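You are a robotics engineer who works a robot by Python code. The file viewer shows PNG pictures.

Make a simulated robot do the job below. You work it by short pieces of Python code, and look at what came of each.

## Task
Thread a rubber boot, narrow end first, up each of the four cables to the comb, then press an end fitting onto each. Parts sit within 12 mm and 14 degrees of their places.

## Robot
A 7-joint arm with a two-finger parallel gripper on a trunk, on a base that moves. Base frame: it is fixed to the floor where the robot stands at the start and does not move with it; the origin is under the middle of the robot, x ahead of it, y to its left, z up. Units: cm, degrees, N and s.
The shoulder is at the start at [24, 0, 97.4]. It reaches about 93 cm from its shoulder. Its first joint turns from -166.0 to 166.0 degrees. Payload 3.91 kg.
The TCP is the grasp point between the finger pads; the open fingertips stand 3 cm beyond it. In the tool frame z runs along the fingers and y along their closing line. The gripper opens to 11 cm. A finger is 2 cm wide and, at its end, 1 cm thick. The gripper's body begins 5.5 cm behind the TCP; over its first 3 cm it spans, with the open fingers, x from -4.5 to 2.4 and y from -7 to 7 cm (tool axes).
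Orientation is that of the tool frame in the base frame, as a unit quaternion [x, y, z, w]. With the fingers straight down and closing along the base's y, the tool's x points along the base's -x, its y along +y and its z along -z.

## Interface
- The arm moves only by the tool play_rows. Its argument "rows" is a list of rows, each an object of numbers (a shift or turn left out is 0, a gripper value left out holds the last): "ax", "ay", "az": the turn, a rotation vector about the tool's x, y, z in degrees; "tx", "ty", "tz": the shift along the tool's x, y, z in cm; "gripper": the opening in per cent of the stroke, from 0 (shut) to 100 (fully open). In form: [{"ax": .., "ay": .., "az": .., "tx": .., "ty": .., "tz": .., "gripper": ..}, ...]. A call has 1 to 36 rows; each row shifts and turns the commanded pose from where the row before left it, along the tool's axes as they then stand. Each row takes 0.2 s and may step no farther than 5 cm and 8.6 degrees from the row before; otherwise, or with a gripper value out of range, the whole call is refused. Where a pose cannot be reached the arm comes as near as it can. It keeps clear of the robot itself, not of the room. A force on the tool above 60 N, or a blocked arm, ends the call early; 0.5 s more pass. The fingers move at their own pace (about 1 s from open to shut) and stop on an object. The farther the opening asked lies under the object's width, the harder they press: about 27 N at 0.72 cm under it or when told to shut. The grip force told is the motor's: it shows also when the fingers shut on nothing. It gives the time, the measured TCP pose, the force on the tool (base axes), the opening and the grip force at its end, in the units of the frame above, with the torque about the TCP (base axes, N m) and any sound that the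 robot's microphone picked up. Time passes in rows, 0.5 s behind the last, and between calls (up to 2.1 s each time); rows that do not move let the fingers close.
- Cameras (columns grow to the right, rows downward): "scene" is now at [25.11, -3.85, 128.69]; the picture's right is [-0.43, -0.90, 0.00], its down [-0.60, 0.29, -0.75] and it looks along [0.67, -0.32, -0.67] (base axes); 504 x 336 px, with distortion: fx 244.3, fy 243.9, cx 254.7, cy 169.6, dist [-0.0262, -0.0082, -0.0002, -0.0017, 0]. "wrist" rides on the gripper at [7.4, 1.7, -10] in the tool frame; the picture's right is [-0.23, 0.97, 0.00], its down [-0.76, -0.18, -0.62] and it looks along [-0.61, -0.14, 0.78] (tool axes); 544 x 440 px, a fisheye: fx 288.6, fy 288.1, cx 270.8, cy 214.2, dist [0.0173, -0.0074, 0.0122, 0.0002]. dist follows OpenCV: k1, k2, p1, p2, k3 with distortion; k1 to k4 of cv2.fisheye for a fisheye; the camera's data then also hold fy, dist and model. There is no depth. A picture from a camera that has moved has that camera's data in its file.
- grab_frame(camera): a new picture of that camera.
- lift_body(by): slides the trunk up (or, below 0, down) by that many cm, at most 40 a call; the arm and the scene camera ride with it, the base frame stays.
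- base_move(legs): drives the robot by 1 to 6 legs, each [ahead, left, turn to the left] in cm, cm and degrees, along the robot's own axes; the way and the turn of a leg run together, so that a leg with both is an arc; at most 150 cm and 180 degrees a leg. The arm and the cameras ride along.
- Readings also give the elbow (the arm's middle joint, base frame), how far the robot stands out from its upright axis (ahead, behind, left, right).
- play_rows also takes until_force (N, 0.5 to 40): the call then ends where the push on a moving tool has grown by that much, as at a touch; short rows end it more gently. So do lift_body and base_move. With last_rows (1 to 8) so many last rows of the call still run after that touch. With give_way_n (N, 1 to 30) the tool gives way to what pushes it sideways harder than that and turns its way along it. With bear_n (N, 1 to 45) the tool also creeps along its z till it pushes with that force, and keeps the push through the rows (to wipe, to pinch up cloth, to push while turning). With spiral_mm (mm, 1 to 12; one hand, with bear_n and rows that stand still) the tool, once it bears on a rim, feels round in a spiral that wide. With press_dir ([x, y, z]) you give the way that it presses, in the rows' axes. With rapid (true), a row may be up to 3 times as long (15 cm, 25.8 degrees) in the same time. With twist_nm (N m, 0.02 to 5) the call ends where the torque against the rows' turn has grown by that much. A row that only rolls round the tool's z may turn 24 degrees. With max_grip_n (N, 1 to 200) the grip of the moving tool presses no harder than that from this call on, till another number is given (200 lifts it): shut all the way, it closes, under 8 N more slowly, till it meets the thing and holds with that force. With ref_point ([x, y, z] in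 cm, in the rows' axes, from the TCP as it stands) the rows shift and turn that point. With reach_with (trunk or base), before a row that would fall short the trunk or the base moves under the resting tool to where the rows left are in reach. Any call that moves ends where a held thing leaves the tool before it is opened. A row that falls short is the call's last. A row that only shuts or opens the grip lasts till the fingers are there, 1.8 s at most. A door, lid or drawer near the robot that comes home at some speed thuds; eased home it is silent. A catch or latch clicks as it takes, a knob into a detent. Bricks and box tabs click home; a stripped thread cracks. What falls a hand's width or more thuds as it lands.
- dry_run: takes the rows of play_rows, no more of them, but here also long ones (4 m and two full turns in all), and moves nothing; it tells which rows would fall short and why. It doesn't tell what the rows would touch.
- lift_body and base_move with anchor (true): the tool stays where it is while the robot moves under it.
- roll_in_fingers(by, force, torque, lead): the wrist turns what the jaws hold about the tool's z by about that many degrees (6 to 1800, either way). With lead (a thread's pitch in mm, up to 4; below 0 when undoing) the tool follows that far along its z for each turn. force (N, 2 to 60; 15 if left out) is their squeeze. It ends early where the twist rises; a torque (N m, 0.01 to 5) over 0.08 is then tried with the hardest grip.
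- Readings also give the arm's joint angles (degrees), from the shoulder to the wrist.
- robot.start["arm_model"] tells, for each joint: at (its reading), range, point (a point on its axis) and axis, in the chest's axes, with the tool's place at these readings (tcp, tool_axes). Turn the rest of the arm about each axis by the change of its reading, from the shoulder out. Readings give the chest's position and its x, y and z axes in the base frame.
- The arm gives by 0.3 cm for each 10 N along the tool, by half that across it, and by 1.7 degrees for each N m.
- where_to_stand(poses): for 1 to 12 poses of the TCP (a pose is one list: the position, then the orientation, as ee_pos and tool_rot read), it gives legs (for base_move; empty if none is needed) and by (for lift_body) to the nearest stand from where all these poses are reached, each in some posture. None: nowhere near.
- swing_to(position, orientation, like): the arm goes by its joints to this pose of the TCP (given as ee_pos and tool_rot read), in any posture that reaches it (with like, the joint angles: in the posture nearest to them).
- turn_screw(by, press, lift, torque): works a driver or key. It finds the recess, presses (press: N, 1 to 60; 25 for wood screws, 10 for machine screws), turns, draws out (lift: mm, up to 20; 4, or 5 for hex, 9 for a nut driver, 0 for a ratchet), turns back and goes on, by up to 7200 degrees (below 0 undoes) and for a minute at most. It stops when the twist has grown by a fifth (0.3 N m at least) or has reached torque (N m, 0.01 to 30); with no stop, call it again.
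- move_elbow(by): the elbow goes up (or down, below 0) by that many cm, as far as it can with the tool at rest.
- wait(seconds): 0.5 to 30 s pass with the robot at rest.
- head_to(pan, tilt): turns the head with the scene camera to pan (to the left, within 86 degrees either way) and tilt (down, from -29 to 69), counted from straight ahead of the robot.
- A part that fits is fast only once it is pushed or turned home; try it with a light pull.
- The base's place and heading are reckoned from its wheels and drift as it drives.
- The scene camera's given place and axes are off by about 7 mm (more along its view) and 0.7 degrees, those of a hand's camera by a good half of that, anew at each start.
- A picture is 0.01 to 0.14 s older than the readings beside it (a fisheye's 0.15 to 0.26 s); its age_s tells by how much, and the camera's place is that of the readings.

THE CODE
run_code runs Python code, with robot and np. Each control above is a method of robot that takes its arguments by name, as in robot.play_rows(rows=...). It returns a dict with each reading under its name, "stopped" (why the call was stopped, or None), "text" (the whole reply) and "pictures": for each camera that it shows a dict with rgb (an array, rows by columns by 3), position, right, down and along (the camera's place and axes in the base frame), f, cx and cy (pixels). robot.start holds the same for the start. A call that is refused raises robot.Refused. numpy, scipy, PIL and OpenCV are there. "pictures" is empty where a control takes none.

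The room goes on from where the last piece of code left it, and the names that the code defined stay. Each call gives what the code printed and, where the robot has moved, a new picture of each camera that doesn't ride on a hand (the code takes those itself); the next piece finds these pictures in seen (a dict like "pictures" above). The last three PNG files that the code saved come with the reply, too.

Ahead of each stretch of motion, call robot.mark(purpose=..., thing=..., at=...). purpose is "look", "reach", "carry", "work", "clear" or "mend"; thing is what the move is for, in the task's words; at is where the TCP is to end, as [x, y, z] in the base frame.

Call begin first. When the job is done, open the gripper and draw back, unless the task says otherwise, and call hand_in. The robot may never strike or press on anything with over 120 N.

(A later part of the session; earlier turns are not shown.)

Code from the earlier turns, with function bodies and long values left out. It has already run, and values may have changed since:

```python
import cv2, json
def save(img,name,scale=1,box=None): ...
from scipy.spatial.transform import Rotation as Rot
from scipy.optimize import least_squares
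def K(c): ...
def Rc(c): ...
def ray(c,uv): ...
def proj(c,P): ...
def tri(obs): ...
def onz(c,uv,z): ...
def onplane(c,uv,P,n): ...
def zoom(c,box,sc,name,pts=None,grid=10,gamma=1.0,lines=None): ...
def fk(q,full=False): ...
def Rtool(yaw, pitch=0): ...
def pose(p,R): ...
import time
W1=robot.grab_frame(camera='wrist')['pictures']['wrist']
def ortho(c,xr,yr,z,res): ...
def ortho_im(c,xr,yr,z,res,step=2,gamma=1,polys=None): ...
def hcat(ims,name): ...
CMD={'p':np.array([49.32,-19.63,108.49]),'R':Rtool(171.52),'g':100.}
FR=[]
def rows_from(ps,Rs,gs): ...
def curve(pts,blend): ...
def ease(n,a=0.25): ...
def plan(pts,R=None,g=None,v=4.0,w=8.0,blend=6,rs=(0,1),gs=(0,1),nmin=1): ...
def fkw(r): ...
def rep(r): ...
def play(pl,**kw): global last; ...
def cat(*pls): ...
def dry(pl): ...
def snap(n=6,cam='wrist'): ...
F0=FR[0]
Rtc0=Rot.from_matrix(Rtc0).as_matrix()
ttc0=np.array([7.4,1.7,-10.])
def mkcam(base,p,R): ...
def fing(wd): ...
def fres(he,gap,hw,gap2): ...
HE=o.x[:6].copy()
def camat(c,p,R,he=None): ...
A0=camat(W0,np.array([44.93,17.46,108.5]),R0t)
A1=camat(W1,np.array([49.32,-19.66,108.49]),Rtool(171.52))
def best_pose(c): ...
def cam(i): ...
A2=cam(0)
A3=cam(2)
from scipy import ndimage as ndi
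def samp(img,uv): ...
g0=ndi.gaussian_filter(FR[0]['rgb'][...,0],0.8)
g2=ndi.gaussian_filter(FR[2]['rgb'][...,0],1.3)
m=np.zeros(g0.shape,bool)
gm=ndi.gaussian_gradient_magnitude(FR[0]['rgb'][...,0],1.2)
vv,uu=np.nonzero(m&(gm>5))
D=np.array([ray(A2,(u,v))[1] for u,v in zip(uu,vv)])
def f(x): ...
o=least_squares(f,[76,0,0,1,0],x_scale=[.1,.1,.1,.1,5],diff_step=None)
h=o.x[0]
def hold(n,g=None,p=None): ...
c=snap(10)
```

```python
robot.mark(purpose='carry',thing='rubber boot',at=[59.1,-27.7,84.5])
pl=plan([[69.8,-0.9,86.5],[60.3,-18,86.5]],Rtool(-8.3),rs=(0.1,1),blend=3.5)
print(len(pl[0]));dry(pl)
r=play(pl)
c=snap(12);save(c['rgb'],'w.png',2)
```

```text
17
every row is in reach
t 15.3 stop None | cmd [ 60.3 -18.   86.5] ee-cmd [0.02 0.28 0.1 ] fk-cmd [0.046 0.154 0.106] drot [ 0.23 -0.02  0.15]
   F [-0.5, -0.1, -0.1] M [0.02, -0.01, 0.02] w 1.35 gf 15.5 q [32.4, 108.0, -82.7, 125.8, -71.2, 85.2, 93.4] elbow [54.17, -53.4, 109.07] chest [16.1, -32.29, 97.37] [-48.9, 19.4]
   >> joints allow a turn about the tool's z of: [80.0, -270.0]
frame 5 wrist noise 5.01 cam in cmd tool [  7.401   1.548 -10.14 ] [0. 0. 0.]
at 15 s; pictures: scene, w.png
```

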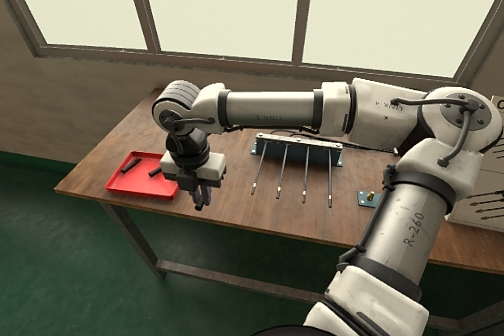

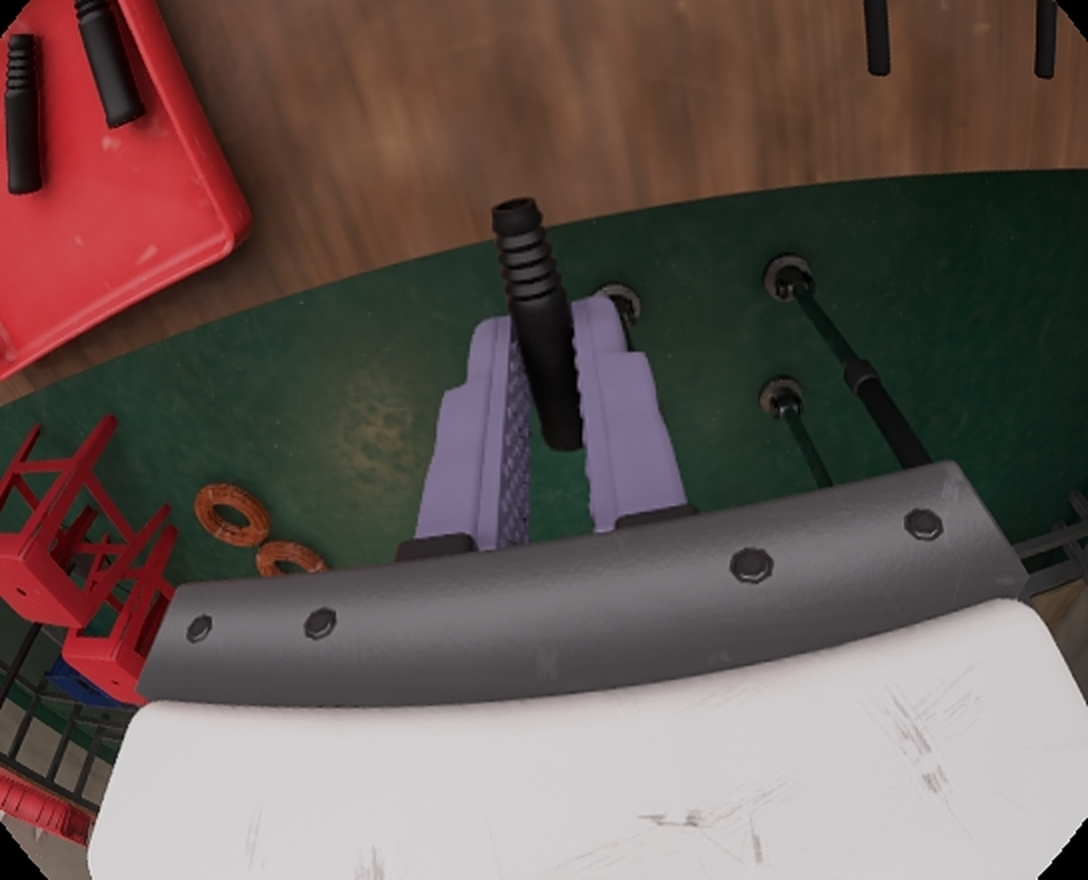

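```python
S3=snap(8,'scene')
zoom(FR[5],(420,0,544,60),10,'a.png',gamma=.6)
zoom(W1,(175,175,285,280),9,'b.png',gamma=.7)
A5=cam(5)
for k,a,b,c_ in [('tip1',(77.8,241.8),(253.7,190.3),(439.5,36.5)),('tip2',(58.6,242.7),(217.2,198),(522,38.5))]:
    print(k,*tri([(A1,b),(A5,c_)]),*tri([(A0,a),(A1,b),(A5,c_)]))
```

```text
frame 6 scene noise 0.71 cam in cmd tool [-30.158  18.76  -41.68 ] [0. 0. 0.]
tip1 [ 64.282 -28.691  81.843] [0.054, 0.054] [ 64.177 -28.712  81.996] [0.211, 0.118, 0.146]
tip2 [ 63.388 -34.619  81.995] [0.08, 0.08] [ 63.303 -34.653  82.074] [0.19, 0.137, 0.123]
at 15 s; pictures: a.png, b.png
```

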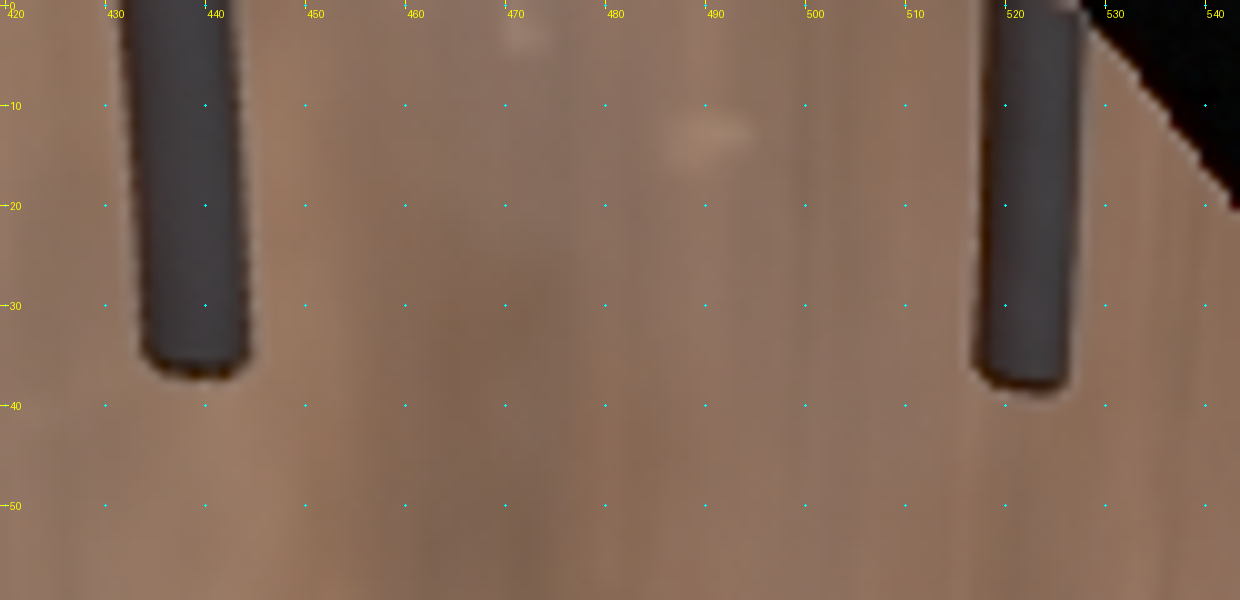

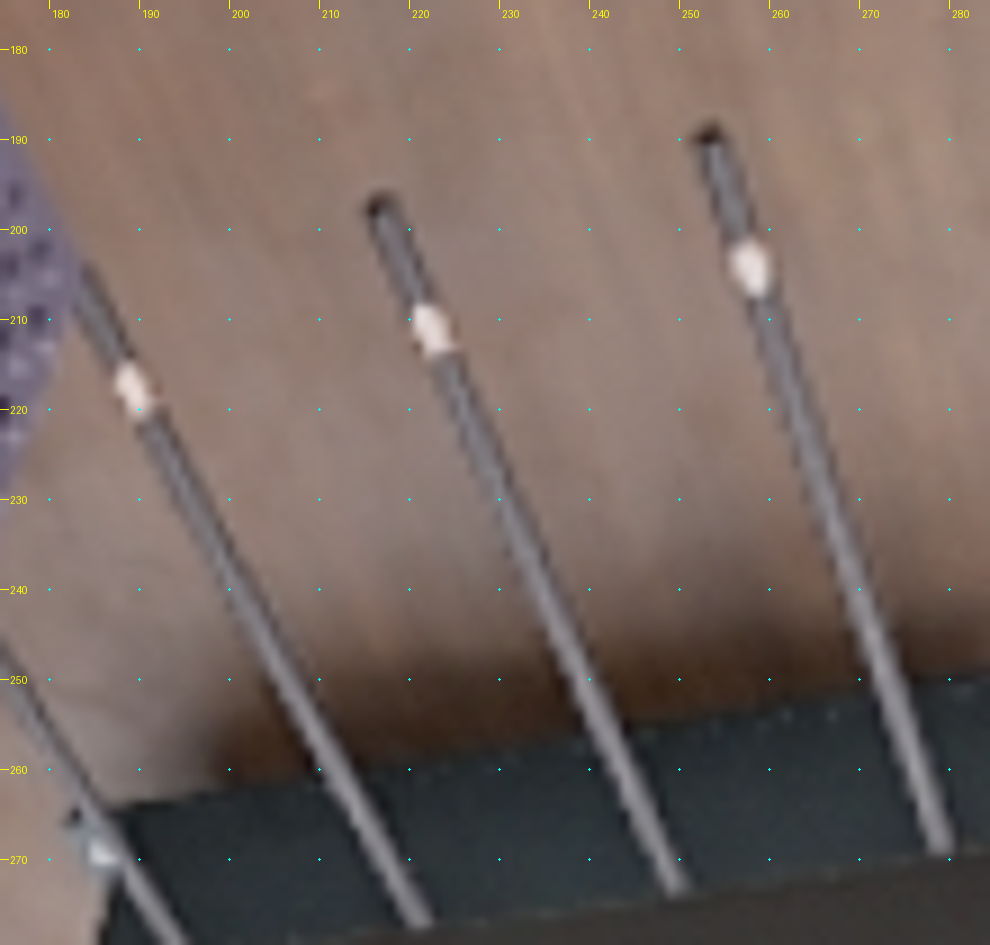

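```python
def toolcam(he=None): return camat(F0,np.zeros(3),np.eye(3),he)
print(onz(toolcam(),(256.2,101.7),2.35))
r=play(plan([[59.55,-28.1,84.1]],v=3))
c=snap(16);save(c['rgb'],'w.png',2);S4=snap(8,'scene');zoom(S4,(225,160,345,225),10,'a.png',gamma=.7)
```

```text
[3.976 0.071 2.35 ]
t 16.7 stop None | cmd [ 59.55 -28.1   84.1 ] ee-cmd [-0.35 -0.27  0.03] fk-cmd [-0.242 -0.241  0.074] drot [ 0.23 -0.02  0.28]
   F [-0.6, -0.7, -0.3] M [-0.03, 0.02, 0.02] w 1.35 gf 14.9 q [51.6, 104.5, -82.7, 134.2, -74.5, 84.8, 82.4] elbow [46.26, -61.92, 106.9] chest [16.1, -32.3, 97.37] [-48.9, 19.4]
   >> joints allow a turn about the tool's z of: [90.0, -260.0]
frame 7 wrist noise 4.78 cam in cmd tool [  7.223   1.988 -10.   ] [0. 0. 0.]
frame 8 scene noise 0.71 cam in cmd tool [-30.874   8.657 -44.08 ] [0. 0. 0.]
at 17 s; pictures: scene, w.png, a.png
```

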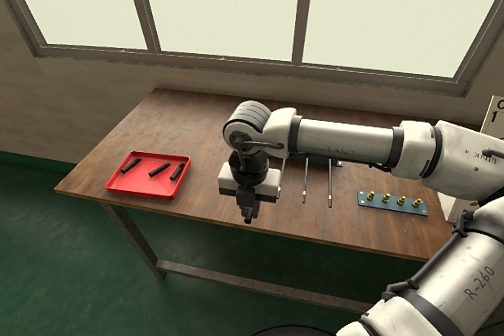

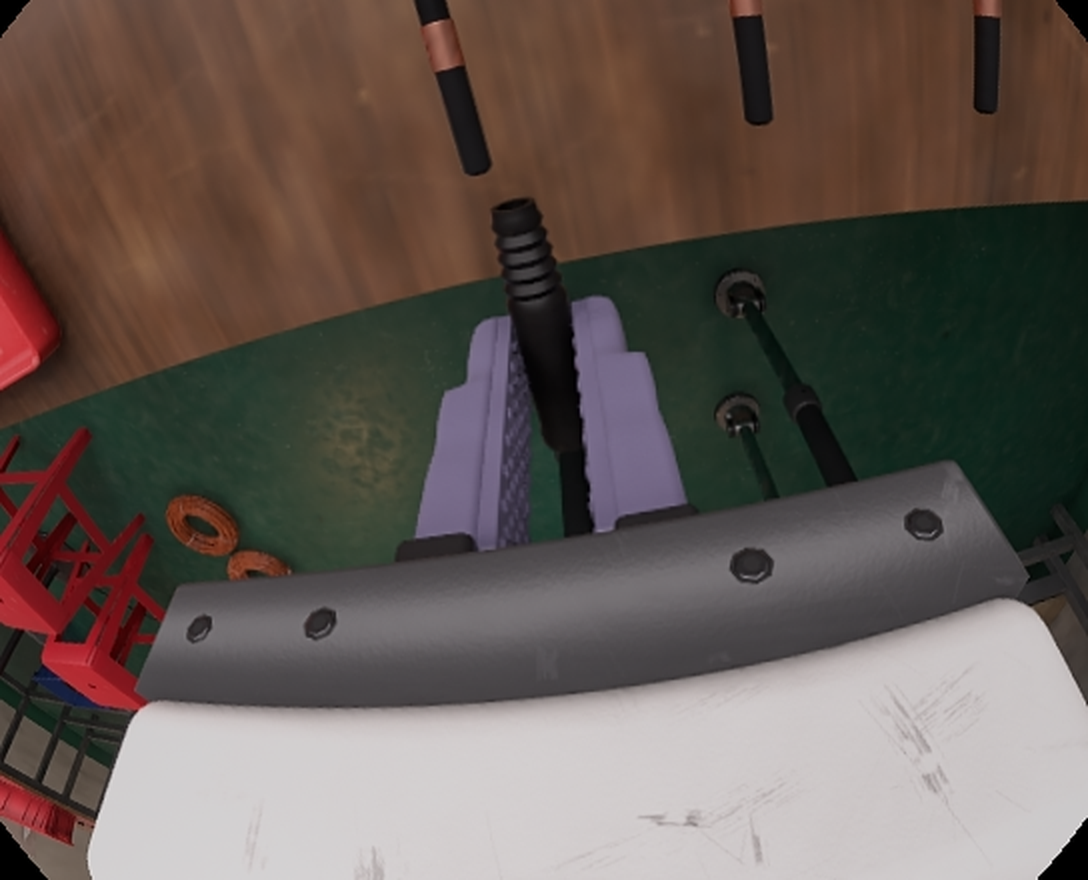

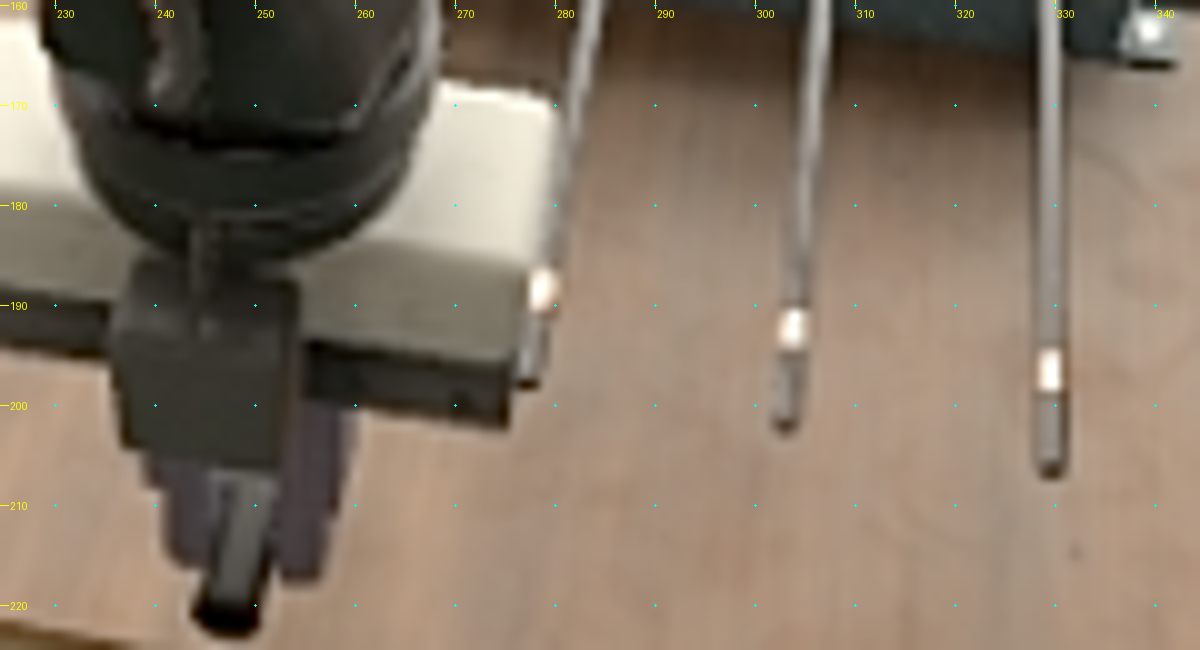

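```python
def lum(c): return np.asarray(c['rgb'],float)@np.array([.299,.587,.114])
def ncam(uv,c=None):
    c=F0 if c is None else c
    uv=np.asarray(uv,float).reshape(-1,2);x=(uv[:,0]-c['cx'])/c['f'];y=(uv[:,1]-c['cy'])/c['fy'];td=np.hypot(x,y)+1e-12;k=c['dist'];th=td.copy()
    for _ in range(8):
        th-=(th*(1+k[0]*th**2+k[1]*th**4+k[2]*th**6+k[3]*th**8)-td)/(1+3*k[0]*th**2+5*k[1]*th**4+7*k[2]*th**6+9*k[3]*th**8)
    return np.stack([np.sin(th)*x/td,np.sin(th)*y/td,np.cos(th)],1)
def edges(img,p,nrm,rng=4,sign=1,minG=2.):
    # p: n x 2 guesses, nrm: outward normals; finds max outward gradient*sign
    ts=np.arange(-rng-1,rng+1.01,.25);tan=nrm[:,::-1]*[1,-1];prof=0
    for o in(-1,0,1):
        q=p[:,None]+o*.7*tan[:,None]+ts[None,:,None]*nrm[:,None]
        prof=prof+ndi.map_coordinates(img,[q[...,1],q[...,0]],order=3,mode='nearest')/3
    g=ndi.gaussian_filter1d(prof,2.4,axis=1,order=1)*4
    g=np.abs(g) if sign==0 else g*sign
    k=g[:,4:-4].argmax(1)+4;i=np.arange(len(p));a,b,c_=g[i,k-1],g[i,k],g[i,k+1]
    t=ts[k]+.25*np.clip(.5*(a-c_)/(a-2*b+c_-1e-9),-1,1)
    e=p+t[:,None]*nrm
    ok=(b>minG)&(np.abs(t)<rng-.2)&(e[:,0]>2)&(e[:,0]<img.shape[1]-3)&(e[:,1]>2)&(e[:,1]<img.shape[0]-3)&(np.hypot(e[:,0]-271,e[:,1]-214)<328)
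    return e,ok
def udir(yaw,el=0): 
    y,e=np.radians([yaw,el]);return np.array([np.cos(y)*np.cos(e),np.sin(y)*np.cos(e),np.sin(e)])
def side_pts(c,T,u,rad,ss):
    P=T+np.outer(ss,u);n=np.cross(u,T-c['position']);n/=np.linalg.norm(n);ps=[];ns=[]
    rad=np.broadcast_to(rad,(len(ss),))[:,None]
    for sg in(1,-1):
        a=proj(c,P+sg*rad*n);t=proj(c,P+sg*rad*n+.01*u)-a;t/=np.linalg.norm(t,axis=1)[:,None];m=t[:,::-1]*[1,-1]
        m*=np.sign(np.sum(m*(a-proj(c,P)),1))[:,None];ps.append(a);ns.append(m)
    return np.vstack(ps),np.vstack(ns)
def cable_obs(i,uv,z=81.9,ss=None,c=None):
    c=cam(i) if c is None else c;img=lum(FR[i]);T=onz(c,uv,z);u=udir(-8.3)
    p,n=side_pts(c,T,u,.32,np.arange(.25,2.0,.12) if ss is None else ss);e,ok=edges(img,p,n,3.5)
    nn=np.cross(u,T-c['position']);nn/=np.linalg.norm(nn)
    p=proj(c,T+np.outer(np.linspace(-.15,.15,5),nn));t=proj(c,T-.1*u)-proj(c,T);t/=np.linalg.norm(t)
    e2,ok2=edges(img,p,np.tile(t,(5,1)),4)
    return e[ok],e2[ok2]
def res_side(o,D,T,u,rad):
    n=np.cross(D,u);n/=np.linalg.norm(n,axis=1)[:,None]
    return (np.abs(n@(T-o))-rad)/np.linalg.norm(T-o)*288
ANG=np.linspace(0,2*np.pi,90,endpoint=False)
def circ(T,u,rad):
    a=np.cross(u,[0.01,1,0.02]) if abs(u[1])<.8 else np.cross(u,[1,0,0]);a=a/np.linalg.norm(a);b=np.cross(u,a)
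    return T+rad*(np.outer(np.cos(ANG),a)+np.outer(np.sin(ANG),b))
def res_end(o,D,T,u,rad):
    # body lies on +u side of T; silhouette of end rim. positive = outside
    w=o-T;Dp=D-np.outer(D@u,u);wp=w-(w@u)*u;a=(Dp**2).sum(1);b=Dp@wp;disc=np.maximum(b*b-a*(wp@wp-rad**2),0)
    t=np.stack([(-b-np.sqrt(disc))/a,(-b+np.sqrt(disc))/a]);sx=(w@u+t*(D@u)).max(0)
    return -sx*np.sqrt(a)/np.linalg.norm(w)*288
COBS={}
for i,k,uv in [(5,0,(439,36)),(5,1,(521.5,38)),(7,0,(238.6,85.5)),(7,1,(379.5,60.5)),(7,2,(492.5,55))]:
    COBS[(i,k)]=cable_obs(i,uv);print(i,k,[len(x) for x in COBS[(i,k)]])
zoom(FR[7],(195,0,295,125),8,'a.png',pts=np.vstack(COBS[(7,0)]),gamma=.6)
def hp(a,s1=1.5,s2=14): 
    a=np.log(a+8);return ndi.gaussian_filter(a,s1)-ndi.gaussian_filter(a,s2)
ims=[]
for i in(5,7):
    a=ortho(cam(i),(56,76),(-52,-2),76.0,.04)[0].astype(float)@np.array([.299,.587,.114])
    ims.append(np.clip(128+hp(a)*1500,0,255))
save(np.vstack(ims),'b.png')
```

```text
5 0 [28, 5]
5 1 [28, 5]
7 0 [30, 5]
7 1 [30, 5]
7 2 [30, 5]
at 17 s; pictures: a.png, b.png
```

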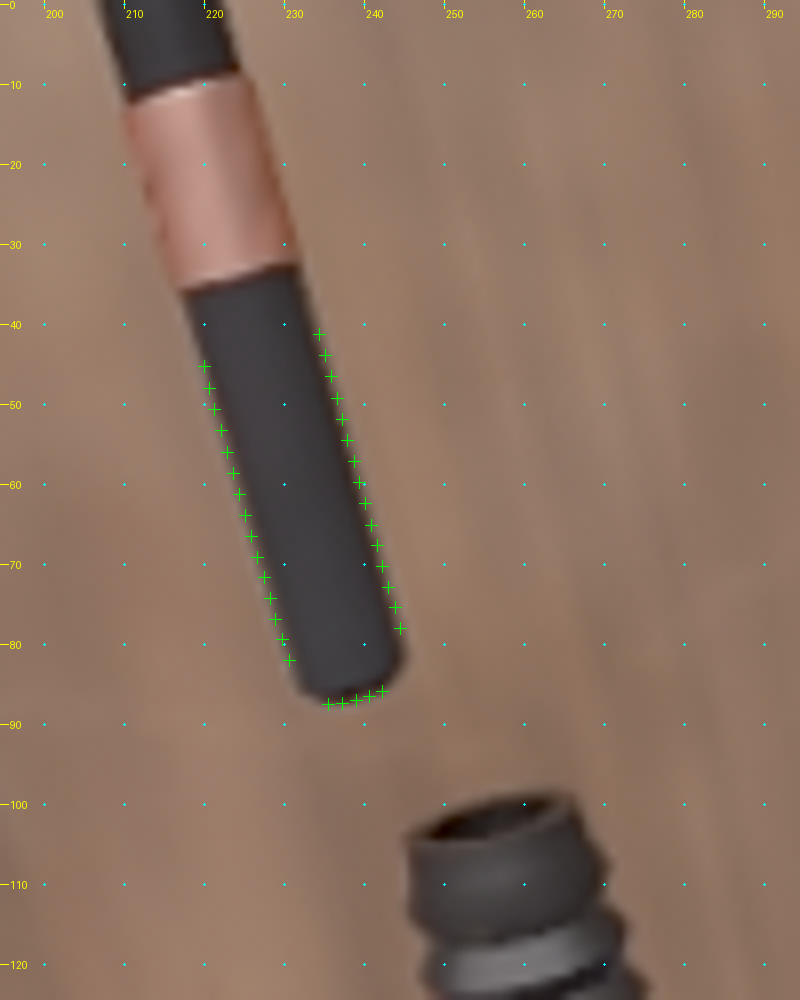

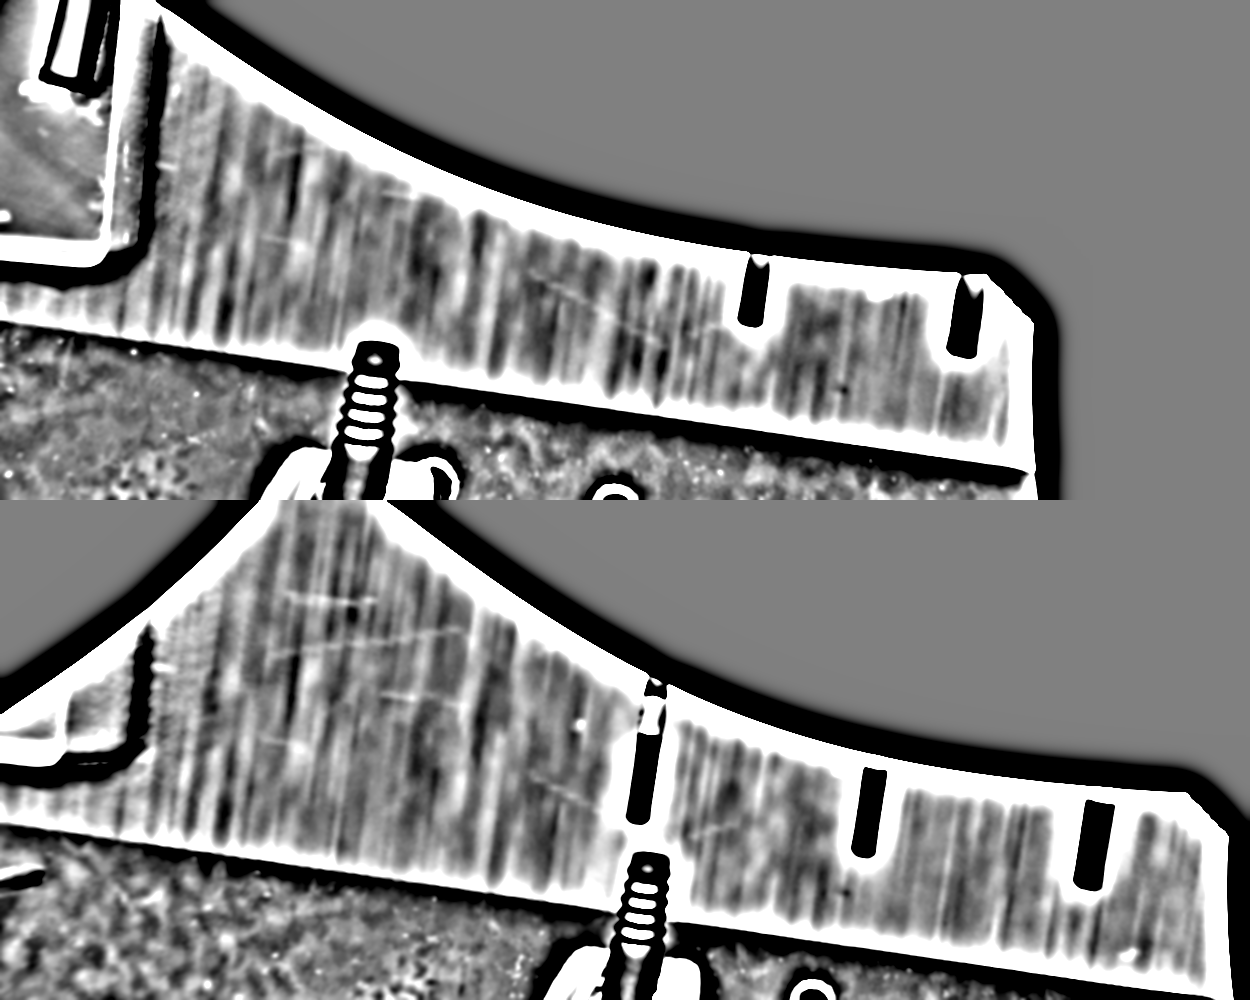

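```python
def masks(i):
    a=ndi.gaussian_filter(np.asarray(FR[i]['rgb'],float),(1,1,0))+1;R_,G,B=a[...,0],a[...,1],a[...,2]
    V,U=np.mgrid[:440,:544];base=(np.hypot(U-271,V-214)<326)&(U>2)&(U<541)&(V>2)&(V<437)
    body=np.zeros((440,544),np.uint8);cv2.fillPoly(body,[np.array([[35,440],[65,340],[85,285],[240,268],[400,240],[480,224],[522,290],[544,330],[544,440]])],1);base&=body==0
    wood=(R_/G>1.12)&(R_/G<1.85)&(G/B>1.0)&(G/B<1.9)&(R_>35)&base
    floor=(G/R_>1.15)&(G>B)&(G>18)&base
    f=lambda m,n:ndi.binary_erosion(ndi.binary_opening(m,iterations=3),iterations=n)
    return {'t':f(wood,3),'f':f(floor,3)}
PL={'t':dict(xr=(50,100),yr=(-90,25),z=76.0,res=.05,s1=1.5,s2=10,half=22),'f':dict(xr=(-20,100),yr=(-150,90),z=0.,res=.3,s1=1.3,s2=8,half=22)}
ORT={};POSE={}
def cam(i): return camat(FR[i],*(POSE[i] if i in POSE else best_pose(FR[i])))
TIPS0=np.array([64.3,-28.0,81.9])+np.outer(np.arange(4)*6.0,udir(-98.3))
EXCL=[]
def prep(i):
    c=cam(i);M=masks(i);L=lum(FR[i]).astype(np.float32)
    ex=np.zeros((440,544),np.uint8)
    for P,rad in [(T+udir(-8.3)*t,.75) for T in TIPS0 for t in np.arange(2,4,.3)]+EXCL:
        uv=proj(c,P);cv2.circle(ex,(int(uv[0]),int(uv[1])),int(rad*300/np.linalg.norm(P-c['position']))+2,1,-1)
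    for k,q in PL.items():
        _,uv=ortho(c,q['xr'],q['yr'],q['z'],q['res'])
        a=np.log(cv2.remap(L,uv[...,0],uv[...,1],cv2.INTER_CUBIC).clip(0)+8);m=cv2.remap((M[k]&(ex==0)).astype(np.float32),uv[...,0],uv[...,1],cv2.INTER_LINEAR)>.99
        X,Y=np.meshgrid(np.arange(q['xr'][1],q['xr'][0],-q['res']),np.arange(q['yr'][1],q['yr'][0],-q['res']),indexing='ij')
        o=c['position'];m&=np.hypot(X-o[0],Y-o[1])<1.9*(o[2]-q['z'])
        if k=='t': m&=((X-60.2)*.9895-(Y+25)*.1444)>0
        mf=m.astype(np.float32);G=lambda z,s:cv2.GaussianBlur(z,(0,0),s)
        h=(G(a*mf,q['s1'])/(G(mf,q['s1'])+1e-6)-G(a*mf,q['s2'])/(G(mf,q['s2'])+1e-6))*mf
        ORT[(i,k)]=(h.astype(np.float32),m,c)
MATCH={}
def match(i,j,k):
    q=PL[k];(a,ma,ci),(b,mb,cj)=ORT[(i,k)],ORT[(j,k)];H=q['half'];both=ma&mb;out=[];S=8 if k=='t' else 5
    cov=cv2.blur(both.astype(np.float32),(2*H+1,2*H+1))
    for y in range(H+S+2,a.shape[0]-H-S-2,int(H*1.5)):
        for x in range(H+S+2,a.shape[1]-H-S-2,int(H*1.5)):
            if cov[y,x]<.7: continue
            A=a[y-H:y+H+1,x-H:x+H+1];Bb=b[y-H-S:y+H+S+1,x-H-S:x+H+S+1]
            cc=cv2.matchTemplate(Bb,A,cv2.TM_CCOEFF_NORMED);dy,dx=np.unravel_index(cc.argmax(),cc.shape)
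            if cc.max()<.45 or min(dy,dx)==0 or max(dy,dx)==2*S: continue
            d=np.array([dx-S,dy-S],float);m=ndi.binary_erosion(ma[y-H:y+H+1,x-H:x+H+1]&mb[y-H+dy-S:y+H+1+dy-S,x-H+dx-S:x+H+1+dx-S],iterations=2)
            if m.sum()<600: continue
            gy,gx=np.gradient(A)
            for it in range(8):
                B=cv2.getRectSubPix(b,(2*H+1,2*H+1),(x+d[0],y+d[1]));hy,hx=np.gradient(B);gn=B[m].std()/A[m].std()
                J=np.stack([(gx*gn+hx)[m]/2,(gy*gn+hy)[m]/2,np.ones(m.sum())],1);e=(A*gn-B)[m];st=np.linalg.lstsq(J,e,rcond=None)[0];d+=st[:2]
            ncc=np.corrcoef(A[m],B[m])[0,1]
            if ncc<.7 or np.abs(d).max()>S: continue
            C=np.linalg.inv(J[:,:2].T@J[:,:2])*(e-J@st).var()*40+np.eye(2)*.08**2
            Wm=np.linalg.cholesky(np.linalg.inv(C[::-1,::-1]*q['res']**2)).T
            my,mx=[v.mean()-H for v in np.nonzero(m)]
            P=lambda x,y:[q['xr'][1]-y*q['res'],q['yr'][1]-x*q['res'],q['z']]
            out.append((ncam(proj(ci,P(x+mx,y+my)))[0],ncam(proj(cj,P(x+mx+d[0],y+my+d[1])))[0],Wm))
    if len(out)>=3: MATCH[(i,j,k)]=tuple(np.array(z) for z in zip(*out))
    return len(out)
t0=time.time()
IDS=[0,2,3,4,5,7]
for i in IDS: prep(i)
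for a_,i in enumerate(IDS):
    for j in IDS[a_+1:]: print((i,j),match(i,j,'t'),match(i,j,'f'),end='; ')
print(time.time()-t0)
from scipy.sparse import lil_matrix
PAR={'he':HE.copy(),'fg':np.array([.4,.94,.34]),'t':np.array([76.,0,0]),'f':np.array([0.,0,0]),'cr':np.array([.32,0.])}
for k in range(4): PAR[('c',k)]=np.r_[TIPS0[k],-8.3,1.]
BP={}
def fpose(P,i):
    if i not in BP: BP[i]=best_pose(FR[i])
    p,R=BP[i];x=P[i];return p+x[:3],cv2.Rodrigues(np.radians(x[3:]))[0]@R
def fcam(P,i):
    p,R=fpose(P,i);he=P['he'];return p+R@(ttc0+he[:3]),R@Rtc0@cv2.Rodrigues(np.radians(he[3:]))[0]
def hit(o,D,pl):
    n=np.array([-np.radians(pl[1]),-np.radians(pl[2]),1]);return o+D*((np.array([68,-30,pl[0]])-o)@n/(D@n))[:,None]
def blocks(ids):
    B=[]
    for i in ids: B.append((('prior',i),[i],lambda P,i=i:P[i]/np.array([.05,.05,.04,.06,.06,.06]),0))
    B.append((('he',),['he','fg'],lambda P:np.r_[fres(P['he'],*P['fg'])/.7,P['he']/.25,(P['fg'][1]-1)/.1,(P['fg'][0]-P['fg'][2])/.1],0))
    B.append((('pl',),['t','f','cr'],lambda P:np.r_[(P['t']-[76,0,0])/[2,.08,.08],P['f']/[.5,.1,.1],(P['cr']-[.32,0])/[.1,.2]],0))
    for k in range(4): B.append((('cp',k),[('c',k)],lambda P,k=k:(P[('c',k)]-np.r_[TIPS0[k],-8.3,1])/[2,2,2,3,3],0))
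    for (i,j,k),(Di,Dj,Wm) in MATCH.items():
        if i in ids and j in ids:
            def f(P,i=i,j=j,k=k,Di=Di,Dj=Dj,Wm=Wm):
                (oi,Ri),(oj,Rj)=fcam(P,i),fcam(P,j)
                return np.einsum('nab,nb->na',Wm,(hit(oi,Di@Ri.T,P[k])-hit(oj,Dj@Rj.T,P[k]))[:,:2]).ravel()/1.5
            B.append(((k,i,j),[i,j,k,'he'],f,1))
    for (i,k),(e,e2) in COBS.items():
        if i in ids:
            def f(P,i=i,k=k,D=ncam(e),D2=ncam(e2)):
                o,R=fcam(P,i);c=P[('c',k)];u=udir(c[3],c[4]);rad,bi=P['cr']
                return np.r_[(res_side(o,D@R.T,c[:3],u,rad)-bi)/.3,(res_end(o,D2@R.T,c[:3],u,rad-.04)-bi)/.6]
            B.append((('cab',i,k),[i,('c',k),'he','cr'],f,1))
    return B
def solve(B,P,its=6,fixed=()):
    keys=[];[keys.append(k) for b in B for k in b[1] if k not in keys and k not in fixed]
    off=dict(zip(keys,np.cumsum([0]+[len(P[k]) for k in keys])));N=sum(len(P[k]) for k in keys)
    for it in range(its):
        Hs=np.zeros((N,N));g=np.zeros(N);st={}
        for name,ks,f,rob in B:
            r0=f(P);cols=[];idx=[]
            for k in ks:
                if k in fixed: continue
                for a in range(len(P[k])):
                    P[k][a]+=1e-4;cols.append((f(P)-r0)/1e-4);P[k][a]-=1e-4;idx.append(off[k]+a)
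            st.setdefault(name[0],[]).append(r0)
            if not cols: continue
            J=np.array(cols).T;w=1/(1+(r0/1.5)**2) if rob else np.ones(len(r0))
            Hs[np.ix_(idx,idx)]+=J.T@(J*w[:,None]);g[idx]+=J.T@(w*r0)
        dx=-np.linalg.solve(Hs+1e-6*np.eye(N),g)
        for k in keys: P[k]+=dx[off[k]:off[k]+len(P[k])]
        if np.abs(dx).max()<1e-3: break
    C=np.linalg.inv(Hs+1e-6*np.eye(N));sd={k:np.sqrt(np.diag(C)[off[k]:off[k]+len(P[k])]) for k in keys}
    return sd,{k:round(float(np.median(np.abs(np.concatenate(v)))*1.48),2) for k,v in st.items()}
def ba(ids,show=None,extra=()):
    global HE
    for i in ids: PAR.setdefault(i,np.zeros(6))
    sd,st=solve(blocks(ids)+list(extra),PAR,8);HE=PAR['he'].copy()
    for i in ids: POSE[i]=fpose(PAR,i)
    print(st)
    for k in sd:
        if not isinstance(k,int) or show is None or k in show: print(k,PAR[k],'+-',sd[k])
ba(IDS);print(time.time()-t0)
```

```text
(0, 2) 49 32; (0, 3) 23 26; (0, 4) 22 25; (0, 5) 15 0; (0, 7) 16 0; (2, 3) 23 29; (2, 4) 22 28; (2, 5) 0 0; (2, 7) 0 0; (3, 4) 22 29; (3, 5) 0 0; (3, 7) 0 0; (4, 5) 0 0; (4, 7) 0 0; (5, 7) 67 33; 3.057828187942505
{'prior': 0.63, 'he': 0.75, 'pl': 0.96, 'cp': 0.09, 't': 0.65, 'f': 0.42, 'cab': 0.99}
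0 [ 0.032 -0.001 -0.024  0.002  0.011 -0.041] +- [0.027 0.026 0.024 0.031 0.031 0.03 ]
2 [-0.011 -0.014 -0.022  0.004 -0.017  0.129] +- [0.025 0.025 0.019 0.03  0.029 0.03 ]
3 [ 0.01   0.005  0.159  0.004  0.016 -0.057] +- [0.025 0.025 0.02  0.03  0.029 0.029]
4 [-0.022  0.021 -0.053 -0.035 -0.035 -0.037] +- [0.025 0.025 0.02  0.03  0.029 0.029]
5 [-0.035 -0.048 -0.027 -0.02   0.004 -0.023] +- [0.031 0.033 0.026 0.041 0.041 0.04 ]
7 [ 0.026  0.037 -0.031  0.023  0.009  0.024] +- [0.038 0.04  0.028 0.04  0.041 0.04 ]
he [ 0.185 -0.222 -0.265 -0.582  0.267  0.282] +- [0.056 0.029 0.095 0.062 0.093 0.101]
fg [0.414 0.951 0.377] +- [0.051 0.018 0.082]
t [76.142 -0.059 -0.046] +- [0.078 0.053 0.055]
f [-0.405  0.009 -0.036] +- [0.289 0.097 0.073]
cr [ 0.177 -0.178] +- [0.091 0.192]
('c', 0) [ 64.336 -28.108  82.141  -8.498  -1.086] +- [0.062 0.103 0.086 0.361 0.954]
('c', 1) [ 63.459 -34.154  81.986  -8.701  -1.032] +- [0.073 0.097 0.099 0.672 1.272]
('c', 2) [ 62.629 -40.087  82.045  -7.358   0.711] +- [0.509 1.18  1.539 1.916 2.359]
('c', 3) [ 61.702 -45.811  81.9    -8.3     1.   ] +- [2. 2. 2. 3. 3.]
3.2808189392089844
at 17 s; pictures: none, as the robot has not moved
```

```python
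def cable_obs(i,uv,z=82.0,ss=None,c=None):
    c=cam(i) if c is None else c;img=lum(FR[i]);T=onz(c,uv,z);u=udir(-8.3)
    p,n=side_pts(c,T,u,.32,np.arange(.25,2.0,.12) if ss is None else ss);e,ok=edges(img,p,n,3.5);sg=np.repeat([1,-1],len(p)//2)
    nn=np.cross(u,T-c['position']);nn/=np.linalg.norm(nn)
    p=proj(c,T+np.outer(np.linspace(-.15,.15,5),nn));t=proj(c,T-.1*u)-proj(c,T);t/=np.linalg.norm(t)
    e2,ok2=edges(img,p,np.tile(t,(5,1)),4)
    return e[ok],e2[ok2],sg[ok]
def res_side(o,D,T,u,rad,sg):
    n=np.cross(D,u);n/=np.linalg.norm(n,axis=1)[:,None]
    return (sg*(n@(T-o))-rad)/np.linalg.norm(T-o)*288
import inspect
_blocks=blocks
def blocks(ids):
    global COBS
    keep=COBS;COBS={};B=_blocks(ids);COBS=keep
    for (i,k),(e,e2,sg) in COBS.items():
        if i in ids:
            def f(P,i=i,k=k,D=ncam(e),D2=ncam(e2),sg=sg):
                o,R=fcam(P,i);c=P[('c',k)];u=udir(c[3],c[4]);rad,bi=P['cr']
                return np.r_[(res_side(o,D@R.T,c[:3],u,rad,sg)-bi)/.3,(res_end(o,D2@R.T,c[:3],u,rad-.04)-bi)/.6]
            B.append((('cab',i,k),[i,('c',k),'he','cr'],f,1))
    return B
for i,k,uv in [(5,0,(439,36)),(5,1,(521.5,38)),(7,0,(238.6,85.5)),(7,1,(379.5,60.5)),(7,2,(492.5,55))]: COBS[(i,k)]=cable_obs(i,uv)
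PAR['cr']=np.array([.32,0.])
ba(IDS)
c=snap(16);print(c['age_s'],c['position'],FR[7]['position'])
i=len(FR)-1;POSE[i]=POSE[7]
a=cable_obs(i,(238.6,85.5));b=cable_obs(7,(238.6,85.5));print((a[0]-b[0]).mean(0),(a[1]-b[1]).mean(0))
p,R=POSE[7];print('tip in tool',R.T@(PAR[('c',0)][:3]-p))
print('mouth',tri([(cam(0),(266.5,65)),(cam(2),(255,90.2))]))
```

```text
{'prior': 0.63, 'he': 0.75, 'pl': 0.44, 'cp': 0.09, 't': 0.65, 'f': 0.42, 'cab': 0.24}
0 [ 0.031 -0.002 -0.025  0.003  0.011 -0.04 ] +- [0.027 0.026 0.024 0.031 0.031 0.03 ]
2 [-0.011 -0.014 -0.022  0.004 -0.017  0.129] +- [0.025 0.025 0.019 0.03  0.029 0.03 ]
3 [ 0.011  0.006  0.159  0.004  0.017 -0.057] +- [0.025 0.025 0.02  0.03  0.029 0.029]
4 [-0.022  0.021 -0.053 -0.035 -0.034 -0.037] +- [0.025 0.025 0.02  0.03  0.029 0.029]
5 [-0.035 -0.046 -0.029 -0.022  0.006 -0.022] +- [0.031 0.033 0.026 0.041 0.041 0.04 ]
7 [ 0.026  0.036 -0.028  0.022  0.008  0.022] +- [0.038 0.04  0.028 0.04  0.041 0.04 ]
he [ 0.182 -0.224 -0.265 -0.572  0.272  0.285] +- [0.056 0.029 0.095 0.062 0.093 0.101]
fg [0.413 0.95  0.375] +- [0.051 0.018 0.082]
t [76.136 -0.052 -0.035] +- [0.078 0.053 0.055]
f [-0.38   0.008 -0.042] +- [0.289 0.097 0.073]
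cr [ 0.303 -0.027] +- [0.006 0.117]
('c', 0) [ 64.325 -28.605  82.193  -8.47   -0.137] +- [0.061 0.042 0.084 0.268 0.714]
('c', 1) [ 63.449 -34.585  82.195  -8.496  -0.299] +- [0.072 0.054 0.087 0.551 1.06 ]
('c', 2) [ 62.573 -40.583  82.164  -7.548   1.016] +- [0.096 0.134 0.169 1.911 2.275]
('c', 3) [ 61.702 -45.811  81.9    -8.3     1.   ] +- [2. 2. 2. 3. 3.]
frame 9 wrist noise 4.64 cam in cmd tool [  7.223   1.988 -10.   ] [0. 0. 0.]
0.175 [ 66.41 -31.11  94.1 ] [ 66.41 -31.11  94.1 ]
[ 0.002 -0.   ] [-0. -0.]
tip in tool [ 5.007 -0.405  1.925]
mouth (array([70.162,  3.439, 77.249]), [0.005, 0.005])
at 17 s; pictures: none, as the robot has not moved
```

```python
BOBS={}
def boot_obs(i,b,c=None,ss=None,rng=3):
    c=cam(i) if c is None else c;img=lum(FR[i]);T=b[:3];u=-udir(b[3],b[4])
    p,n=side_pts(c,T,u,.68,np.arange(2.5,5.6,.15) if ss is None else ss);e,ok=edges(img,p,n,rng);sg=np.repeat([1,-1],len(p)//2)
    q=e+n*3;col=np.stack([samp(FR[i]['rgb'][...,k],q) for k in range(3)],1);ok&=col[:,0]>1.8*col[:,2]
    q=e-n*3;col=np.stack([samp(FR[i]['rgb'][...,k],q) for k in range(3)],1);ok&=col[:,2]<col[:,1]+8
    return e[ok],sg[ok]
def binit(i,a,b,z=77.2):
    m=onz(cam(i),a,z);w_=onz(cam(i),b,z);d=m-w_;print('len',np.linalg.norm(d));return np.r_[m,np.degrees(np.arctan2(d[1],d[0])),0]
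PAR['bD']=binit(0,(266.5,65),(283.5,141.3));PAR['bB']=binit(2,(409.5,169),(321.3,122));PAR['bC']=binit(2,(409.5,215.3),(360,216.5))
PAR['br']=np.array([.68])
B0={k:PAR[k].copy() for k in('bD','bB','bC')}
def bblocks():
    B=[]
    for k in B0: B.append((('bp',k),[k],lambda P,k=k:np.r_[(P[k]-B0[k])/[1,1,1,5,5],(P[k][:3]-B0[k][:3])@udir(B0[k][3])/.02],0))
    for (i,k),(e,sg) in BOBS.items():
        if len(e)>3:
            def f(P,i=i,k=k,D=ncam(e),sg=sg):
                o,R=fcam(P,i);c=P[k];u=-udir(c[3],c[4])
                return (res_side(o,D@R.T,c[:3]+4*u,u,P['br'][0],sg)-P['cr'][1])/.3
            B.append((('boot',i,k),[i,k,'he','br','cr'],f,1))
    return B
for rep_ in range(2):
    for k,fs in[('bD',[0,2,3]),('bB',[0,2,3,4,5]),('bC',[0,2,3,4,5])]:
        for i in fs: BOBS[(i,k)]=boot_obs(i,PAR[k])
    print({k:len(v[0]) for k,v in BOBS.items()})
    ba(IDS,show=[4,7],extra=bblocks())
for i in(3,4):
    p,R=POSE[i];print('mouth in tool',R.T@(PAR['bD'][:3]-p),R.T@udir(*PAR['bD'][3:]))
p,R=POSE[7];print('tip in tool',R.T@(PAR[('c',0)][:3]-p))
```

```text
len 6.579540130090068
len 6.644438538046629
len 3.8259914232335177
{(0, 'bD'): 42, (2, 'bD'): 42, (3, 'bD'): 41, (0, 'bB'): 42, (2, 'bB'): 42, (3, 'bB'): 42, (4, 'bB'): 42, (5, 'bB'): 33, (0, 'bC'): 26, (2, 'bC'): 23, (3, 'bC'): 24, (4, 'bC'): 33, (5, 'bC'): 41}
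{'prior': 0.57, 'he': 0.75, 'pl': 0.36, 'cp': 0.09, 't': 0.71, 'f': 0.44, 'cab': 0.23, 'bp': 0.04, 'boot': 0.39}
4 [-0.018  0.016 -0.052 -0.039 -0.03  -0.036] +- [0.025 0.025 0.02  0.03  0.029 0.029]
7 [ 0.022  0.038 -0.03   0.021 -0.003  0.02 ] +- [0.038 0.039 0.027 0.04  0.04  0.039]
he [ 0.189 -0.208 -0.247 -0.638  0.233  0.241] +- [0.056 0.028 0.093 0.059 0.091 0.099]
fg [0.41  0.95  0.369] +- [0.051 0.018 0.081]
t [76.129 -0.066  0.025] +- [0.077 0.049 0.053]
f [-0.225  0.    -0.02 ] +- [0.286 0.097 0.072]
cr [ 0.304 -0.056] +- [0.004 0.064]
('c', 0) [ 64.317 -28.604  82.185  -8.463  -0.179] +- [0.06  0.042 0.083 0.268 0.714]
('c', 1) [ 63.443 -34.582  82.181  -8.493  -0.357] +- [0.071 0.054 0.086 0.55  1.059]
('c', 2) [ 62.569 -40.573  82.146  -7.526   0.997] +- [0.095 0.132 0.167 1.909 2.278]
('c', 3) [ 61.702 -45.811  81.9    -8.3     1.   ] +- [2. 2. 2. 3. 3.]
bD [70.127  3.428 76.605 89.573 -8.07 ] +- [0.035 0.02  0.169 0.256 1.984]
bB [ 78.335  -3.285  77.182 -39.194  -1.941] +- [0.041 0.048 0.083 0.181 0.416]
bC [ 78.549  -7.186  77.184 -12.234  -1.508] +- [0.024 0.057 0.078 0.241 0.241]
br [0.709] +- [0.005]
{(0, 'bD'): 42, (2, 'bD'): 42, (3, 'bD'): 41, (0, 'bB'): 42, (2, 'bB'): 42, (3, 'bB'): 42, (4, 'bB'): 42, (5, 'bB'): 38, (0, 'bC'): 26, (2, 'bC'): 23, (3, 'bC'): 23, (4, 'bC'): 33, (5, 'bC'): 42}
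{'prior': 0.57, 'he': 0.75, 'pl': 0.33, 'cp': 0.09, 't': 0.71, 'f': 0.44, 'cab': 0.22, 'bp': 0.04, 'boot': 0.38}
4 [-0.017  0.015 -0.053 -0.039 -0.029 -0.036] +- [0.025 0.025 0.02  0.03  0.029 0.029]
7 [ 0.022  0.039 -0.029  0.021 -0.003  0.019] +- [0.038 0.039 0.027 0.04  0.04  0.039]
he [ 0.189 -0.208 -0.246 -0.64   0.233  0.242] +- [0.056 0.028 0.093 0.059 0.091 0.099]
fg [0.409 0.95  0.369] +- [0.051 0.018 0.081]
t [76.129 -0.067  0.025] +- [0.077 0.049 0.053]
f [-0.224  0.    -0.02 ] +- [0.286 0.097 0.072]
cr [ 0.304 -0.05 ] +- [0.004 0.063]
('c', 0) [ 64.317 -28.604  82.185  -8.464  -0.181] +- [0.06  0.042 0.083 0.268 0.714]
('c', 1) [ 63.443 -34.581  82.181  -8.493  -0.354] +- [0.071 0.054 0.086 0.55  1.059]
('c', 2) [ 62.568 -40.573  82.145  -7.526   0.997] +- [0.095 0.132 0.167 1.909 2.278]
('c', 3) [ 61.702 -45.811  81.9    -8.3     1.   ] +- [2. 2. 2. 3. 3.]
bD [70.122  3.428 76.546 89.622 -8.719] +- [0.035 0.02  0.163 0.247 1.886]
bB [ 78.336  -3.283  77.193 -39.145  -1.757] +- [0.041 0.048 0.082 0.174 0.374]
bC [ 78.549  -7.184  77.185 -12.199  -1.495] +- [0.024 0.057 0.078 0.237 0.237]
br [0.708] +- [0.005]
mouth in tool [4.071 0.084 2.957] [ 0.989 -0.013  0.15 ]
mouth in tool [4.045 0.084 2.79 ] [ 0.988 -0.013  0.151]
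tip in tool [ 5.002 -0.402  1.933]
at 17 s; pictures: none, as the robot has not moved
```

```python
for i in(0,2,3): BOBS.pop((i,'bD'))
def nose(i,zt,uv):
    c=toolcam();img=lum(FR[i]);M=onz(c,uv,zt);u=np.array([-1,0,0.]);ss=np.linspace(.08,.4,6)
    p,n=side_pts(c,M,u,.48+.15*ss,ss);e,ok=edges(img,p,n,3);sg=np.repeat([1,-1],6)
    r_=res_side(c['position'],ncam(e)@Rc(c).T,M,u,0,sg)*np.linalg.norm(M-c['position'])/288
    nn=np.cross(u,M-c['position']);nn/=np.linalg.norm(nn);d=(r_[:6]-r_[6:]).mean()/2
    M2=M+np.array([0,d/nn[1],0]);print('nose radii',((r_[:6]+r_[6:])/2),'M',M,'->',M2,ok.all());return M2
nose(4,2.14,(256.2,101.7));MT=nose(7,2.14,(256.2,101.7))
CY=-8.45
def target(k,gap,MT,pitch,dz=0,dy=0):
    Rd=Rtool(CY,pitch);return PAR[('c',k)][:3]-gap*udir(CY)+np.array([0,0,dz])+dy*udir(CY+90)-Rd@MT,Rd
def corrected(i,pd,Rd):
    p,R=POSE[i];c=FR[i]['cmd'];return c['p']+pd-p,Rd@R.T@c['R']
pd,Rd=target(0,.3,MT,1.5);pc,Rcm=corrected(7,pd,Rd);print(pd,pc,pc-CMD['p'])
robot.mark(purpose='work',thing='rubber boot',at=[float(x) for x in pd])
r=play(plan([pc],Rcm,nmin=3))
c=snap(16)
def add(i,ks,withs=None):
    if i not in IDS: IDS.append(i)
    prep(i)
    print([(j,match(j,i,'t'),match(j,i,'f')) for j in (withs or IDS) if j!=i])
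    PAR.setdefault(i,np.zeros(6))
    solve([b for b in blocks(IDS) if i in b[1]],PAR,6,fixed=[k for k in PAR if k!=i]);POSE[i]=fpose(PAR,i)
    for k in ks:
        T=PAR[('c',k)][:3];o=cable_obs(i,proj(cam(i),T),T[2])
        if len(o[0])>6: COBS[(i,k)]=o
i=len(FR)-1;add(i,[0,1,2]);ba(IDS,show=[i],extra=bblocks())
p,R=POSE[i];MT=nose(i,2.14,(256.2,101.7));print('tip-mouth in world',Rot.from_euler('z',-CY,degrees=True).apply(PAR[('c',0)][:3]-p-R@MT))
zoom(c,(205,20,305,135),8,'a.png',gamma=.6)
```

```text
nose radii [0.488 0.487 0.487 0.504 0.528 0.543] M [4.066 0.092 2.14 ] -> [4.066 0.092 2.14 ] True
nose radii [0.493 0.499 0.505 0.524 0.55  0.57 ] M [4.066 0.092 2.14 ] -> [4.066 0.07  2.14 ] True
[ 59.954 -27.885  84.218] [ 60.197 -27.671  84.2  ] [0.647 0.429 0.1  ]
t 17.6 stop None | cmd [ 60.197 -27.671  84.2  ] ee-cmd [-0.047 -0.009  0.01 ] fk-cmd [-0.084 -0.075  0.091] drot [ 0.2  -0.13  0.27]
   F [-0.8, 0.1, -0.9] M [0.0, -0.02, 0.01] w 1.35 gf 15.3 q [50.1, 105.2, -83.0, 133.5, -75.8, 84.4, 83.7] elbow [46.88, -61.52, 107.43] chest [16.1, -32.29, 97.37] [-48.9, 19.4]
   >> joints allow a turn about the tool's z of: [90.0, -260.0]
frame 10 wrist noise 5.47 cam in cmd tool [  7.335   1.883 -10.072] [0. 0. 0.]
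[(0, 14, 4), (2, 0, 2), (3, 0, 1), (4, 0, 2), (5, 68, 25), (7, 110, 35)]
{'prior': 0.53, 'he': 0.86, 'pl': 0.57, 'cp': 0.08, 't': 0.66, 'f': 0.43, 'cab': 0.25, 'bp': 0.01, 'boot': 0.35}
10 [-0.047 -0.137 -0.031  0.007  0.077 -0.062] +- [0.03  0.03  0.02  0.033 0.033 0.031]
he [ 0.194 -0.247 -0.224 -0.669  0.346  0.325] +- [0.055 0.023 0.093 0.039 0.077 0.09 ]
fg [0.405 0.949 0.353] +- [0.05  0.018 0.081]
t [76.2   -0.063 -0.092] +- [0.075 0.04  0.045]
f [-0.153 -0.    -0.056] +- [0.248 0.096 0.063]
cr [ 0.304 -0.094] +- [0.003 0.065]
('c', 0) [ 64.359 -28.51   82.229  -8.494  -0.173] +- [0.055 0.035 0.082 0.214 0.683]
('c', 1) [ 63.481 -34.468  82.235  -8.441  -0.344] +- [0.065 0.045 0.084 0.48  1.033]
('c', 2) [ 62.605 -40.453  82.198  -7.339   1.092] +- [0.083 0.103 0.135 1.883 2.227]
('c', 3) [ 61.702 -45.811  81.9    -8.3     1.   ] +- [2. 2. 2. 3. 3.]
bD [70.164  3.427 77.2   88.836  0.   ] +- [1.    0.028 1.    5.    5.   ]
bB [ 78.328  -3.293  77.202 -39.144  -1.72 ] +- [0.04  0.047 0.08  0.168 0.372]
bC [ 78.548  -7.189  77.207 -12.301  -1.437] +- [0.023 0.055 0.077 0.231 0.235]
br [0.711] +- [0.005]
nose radii [0.487 0.494 0.503 0.521 0.547 0.568] M [4.064 0.084 2.14 ] -> [4.064 0.059 2.14 ] True
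tip-mouth in world [0.212 0.083 0.027]
at 18 s; pictures: scene, a.png
```

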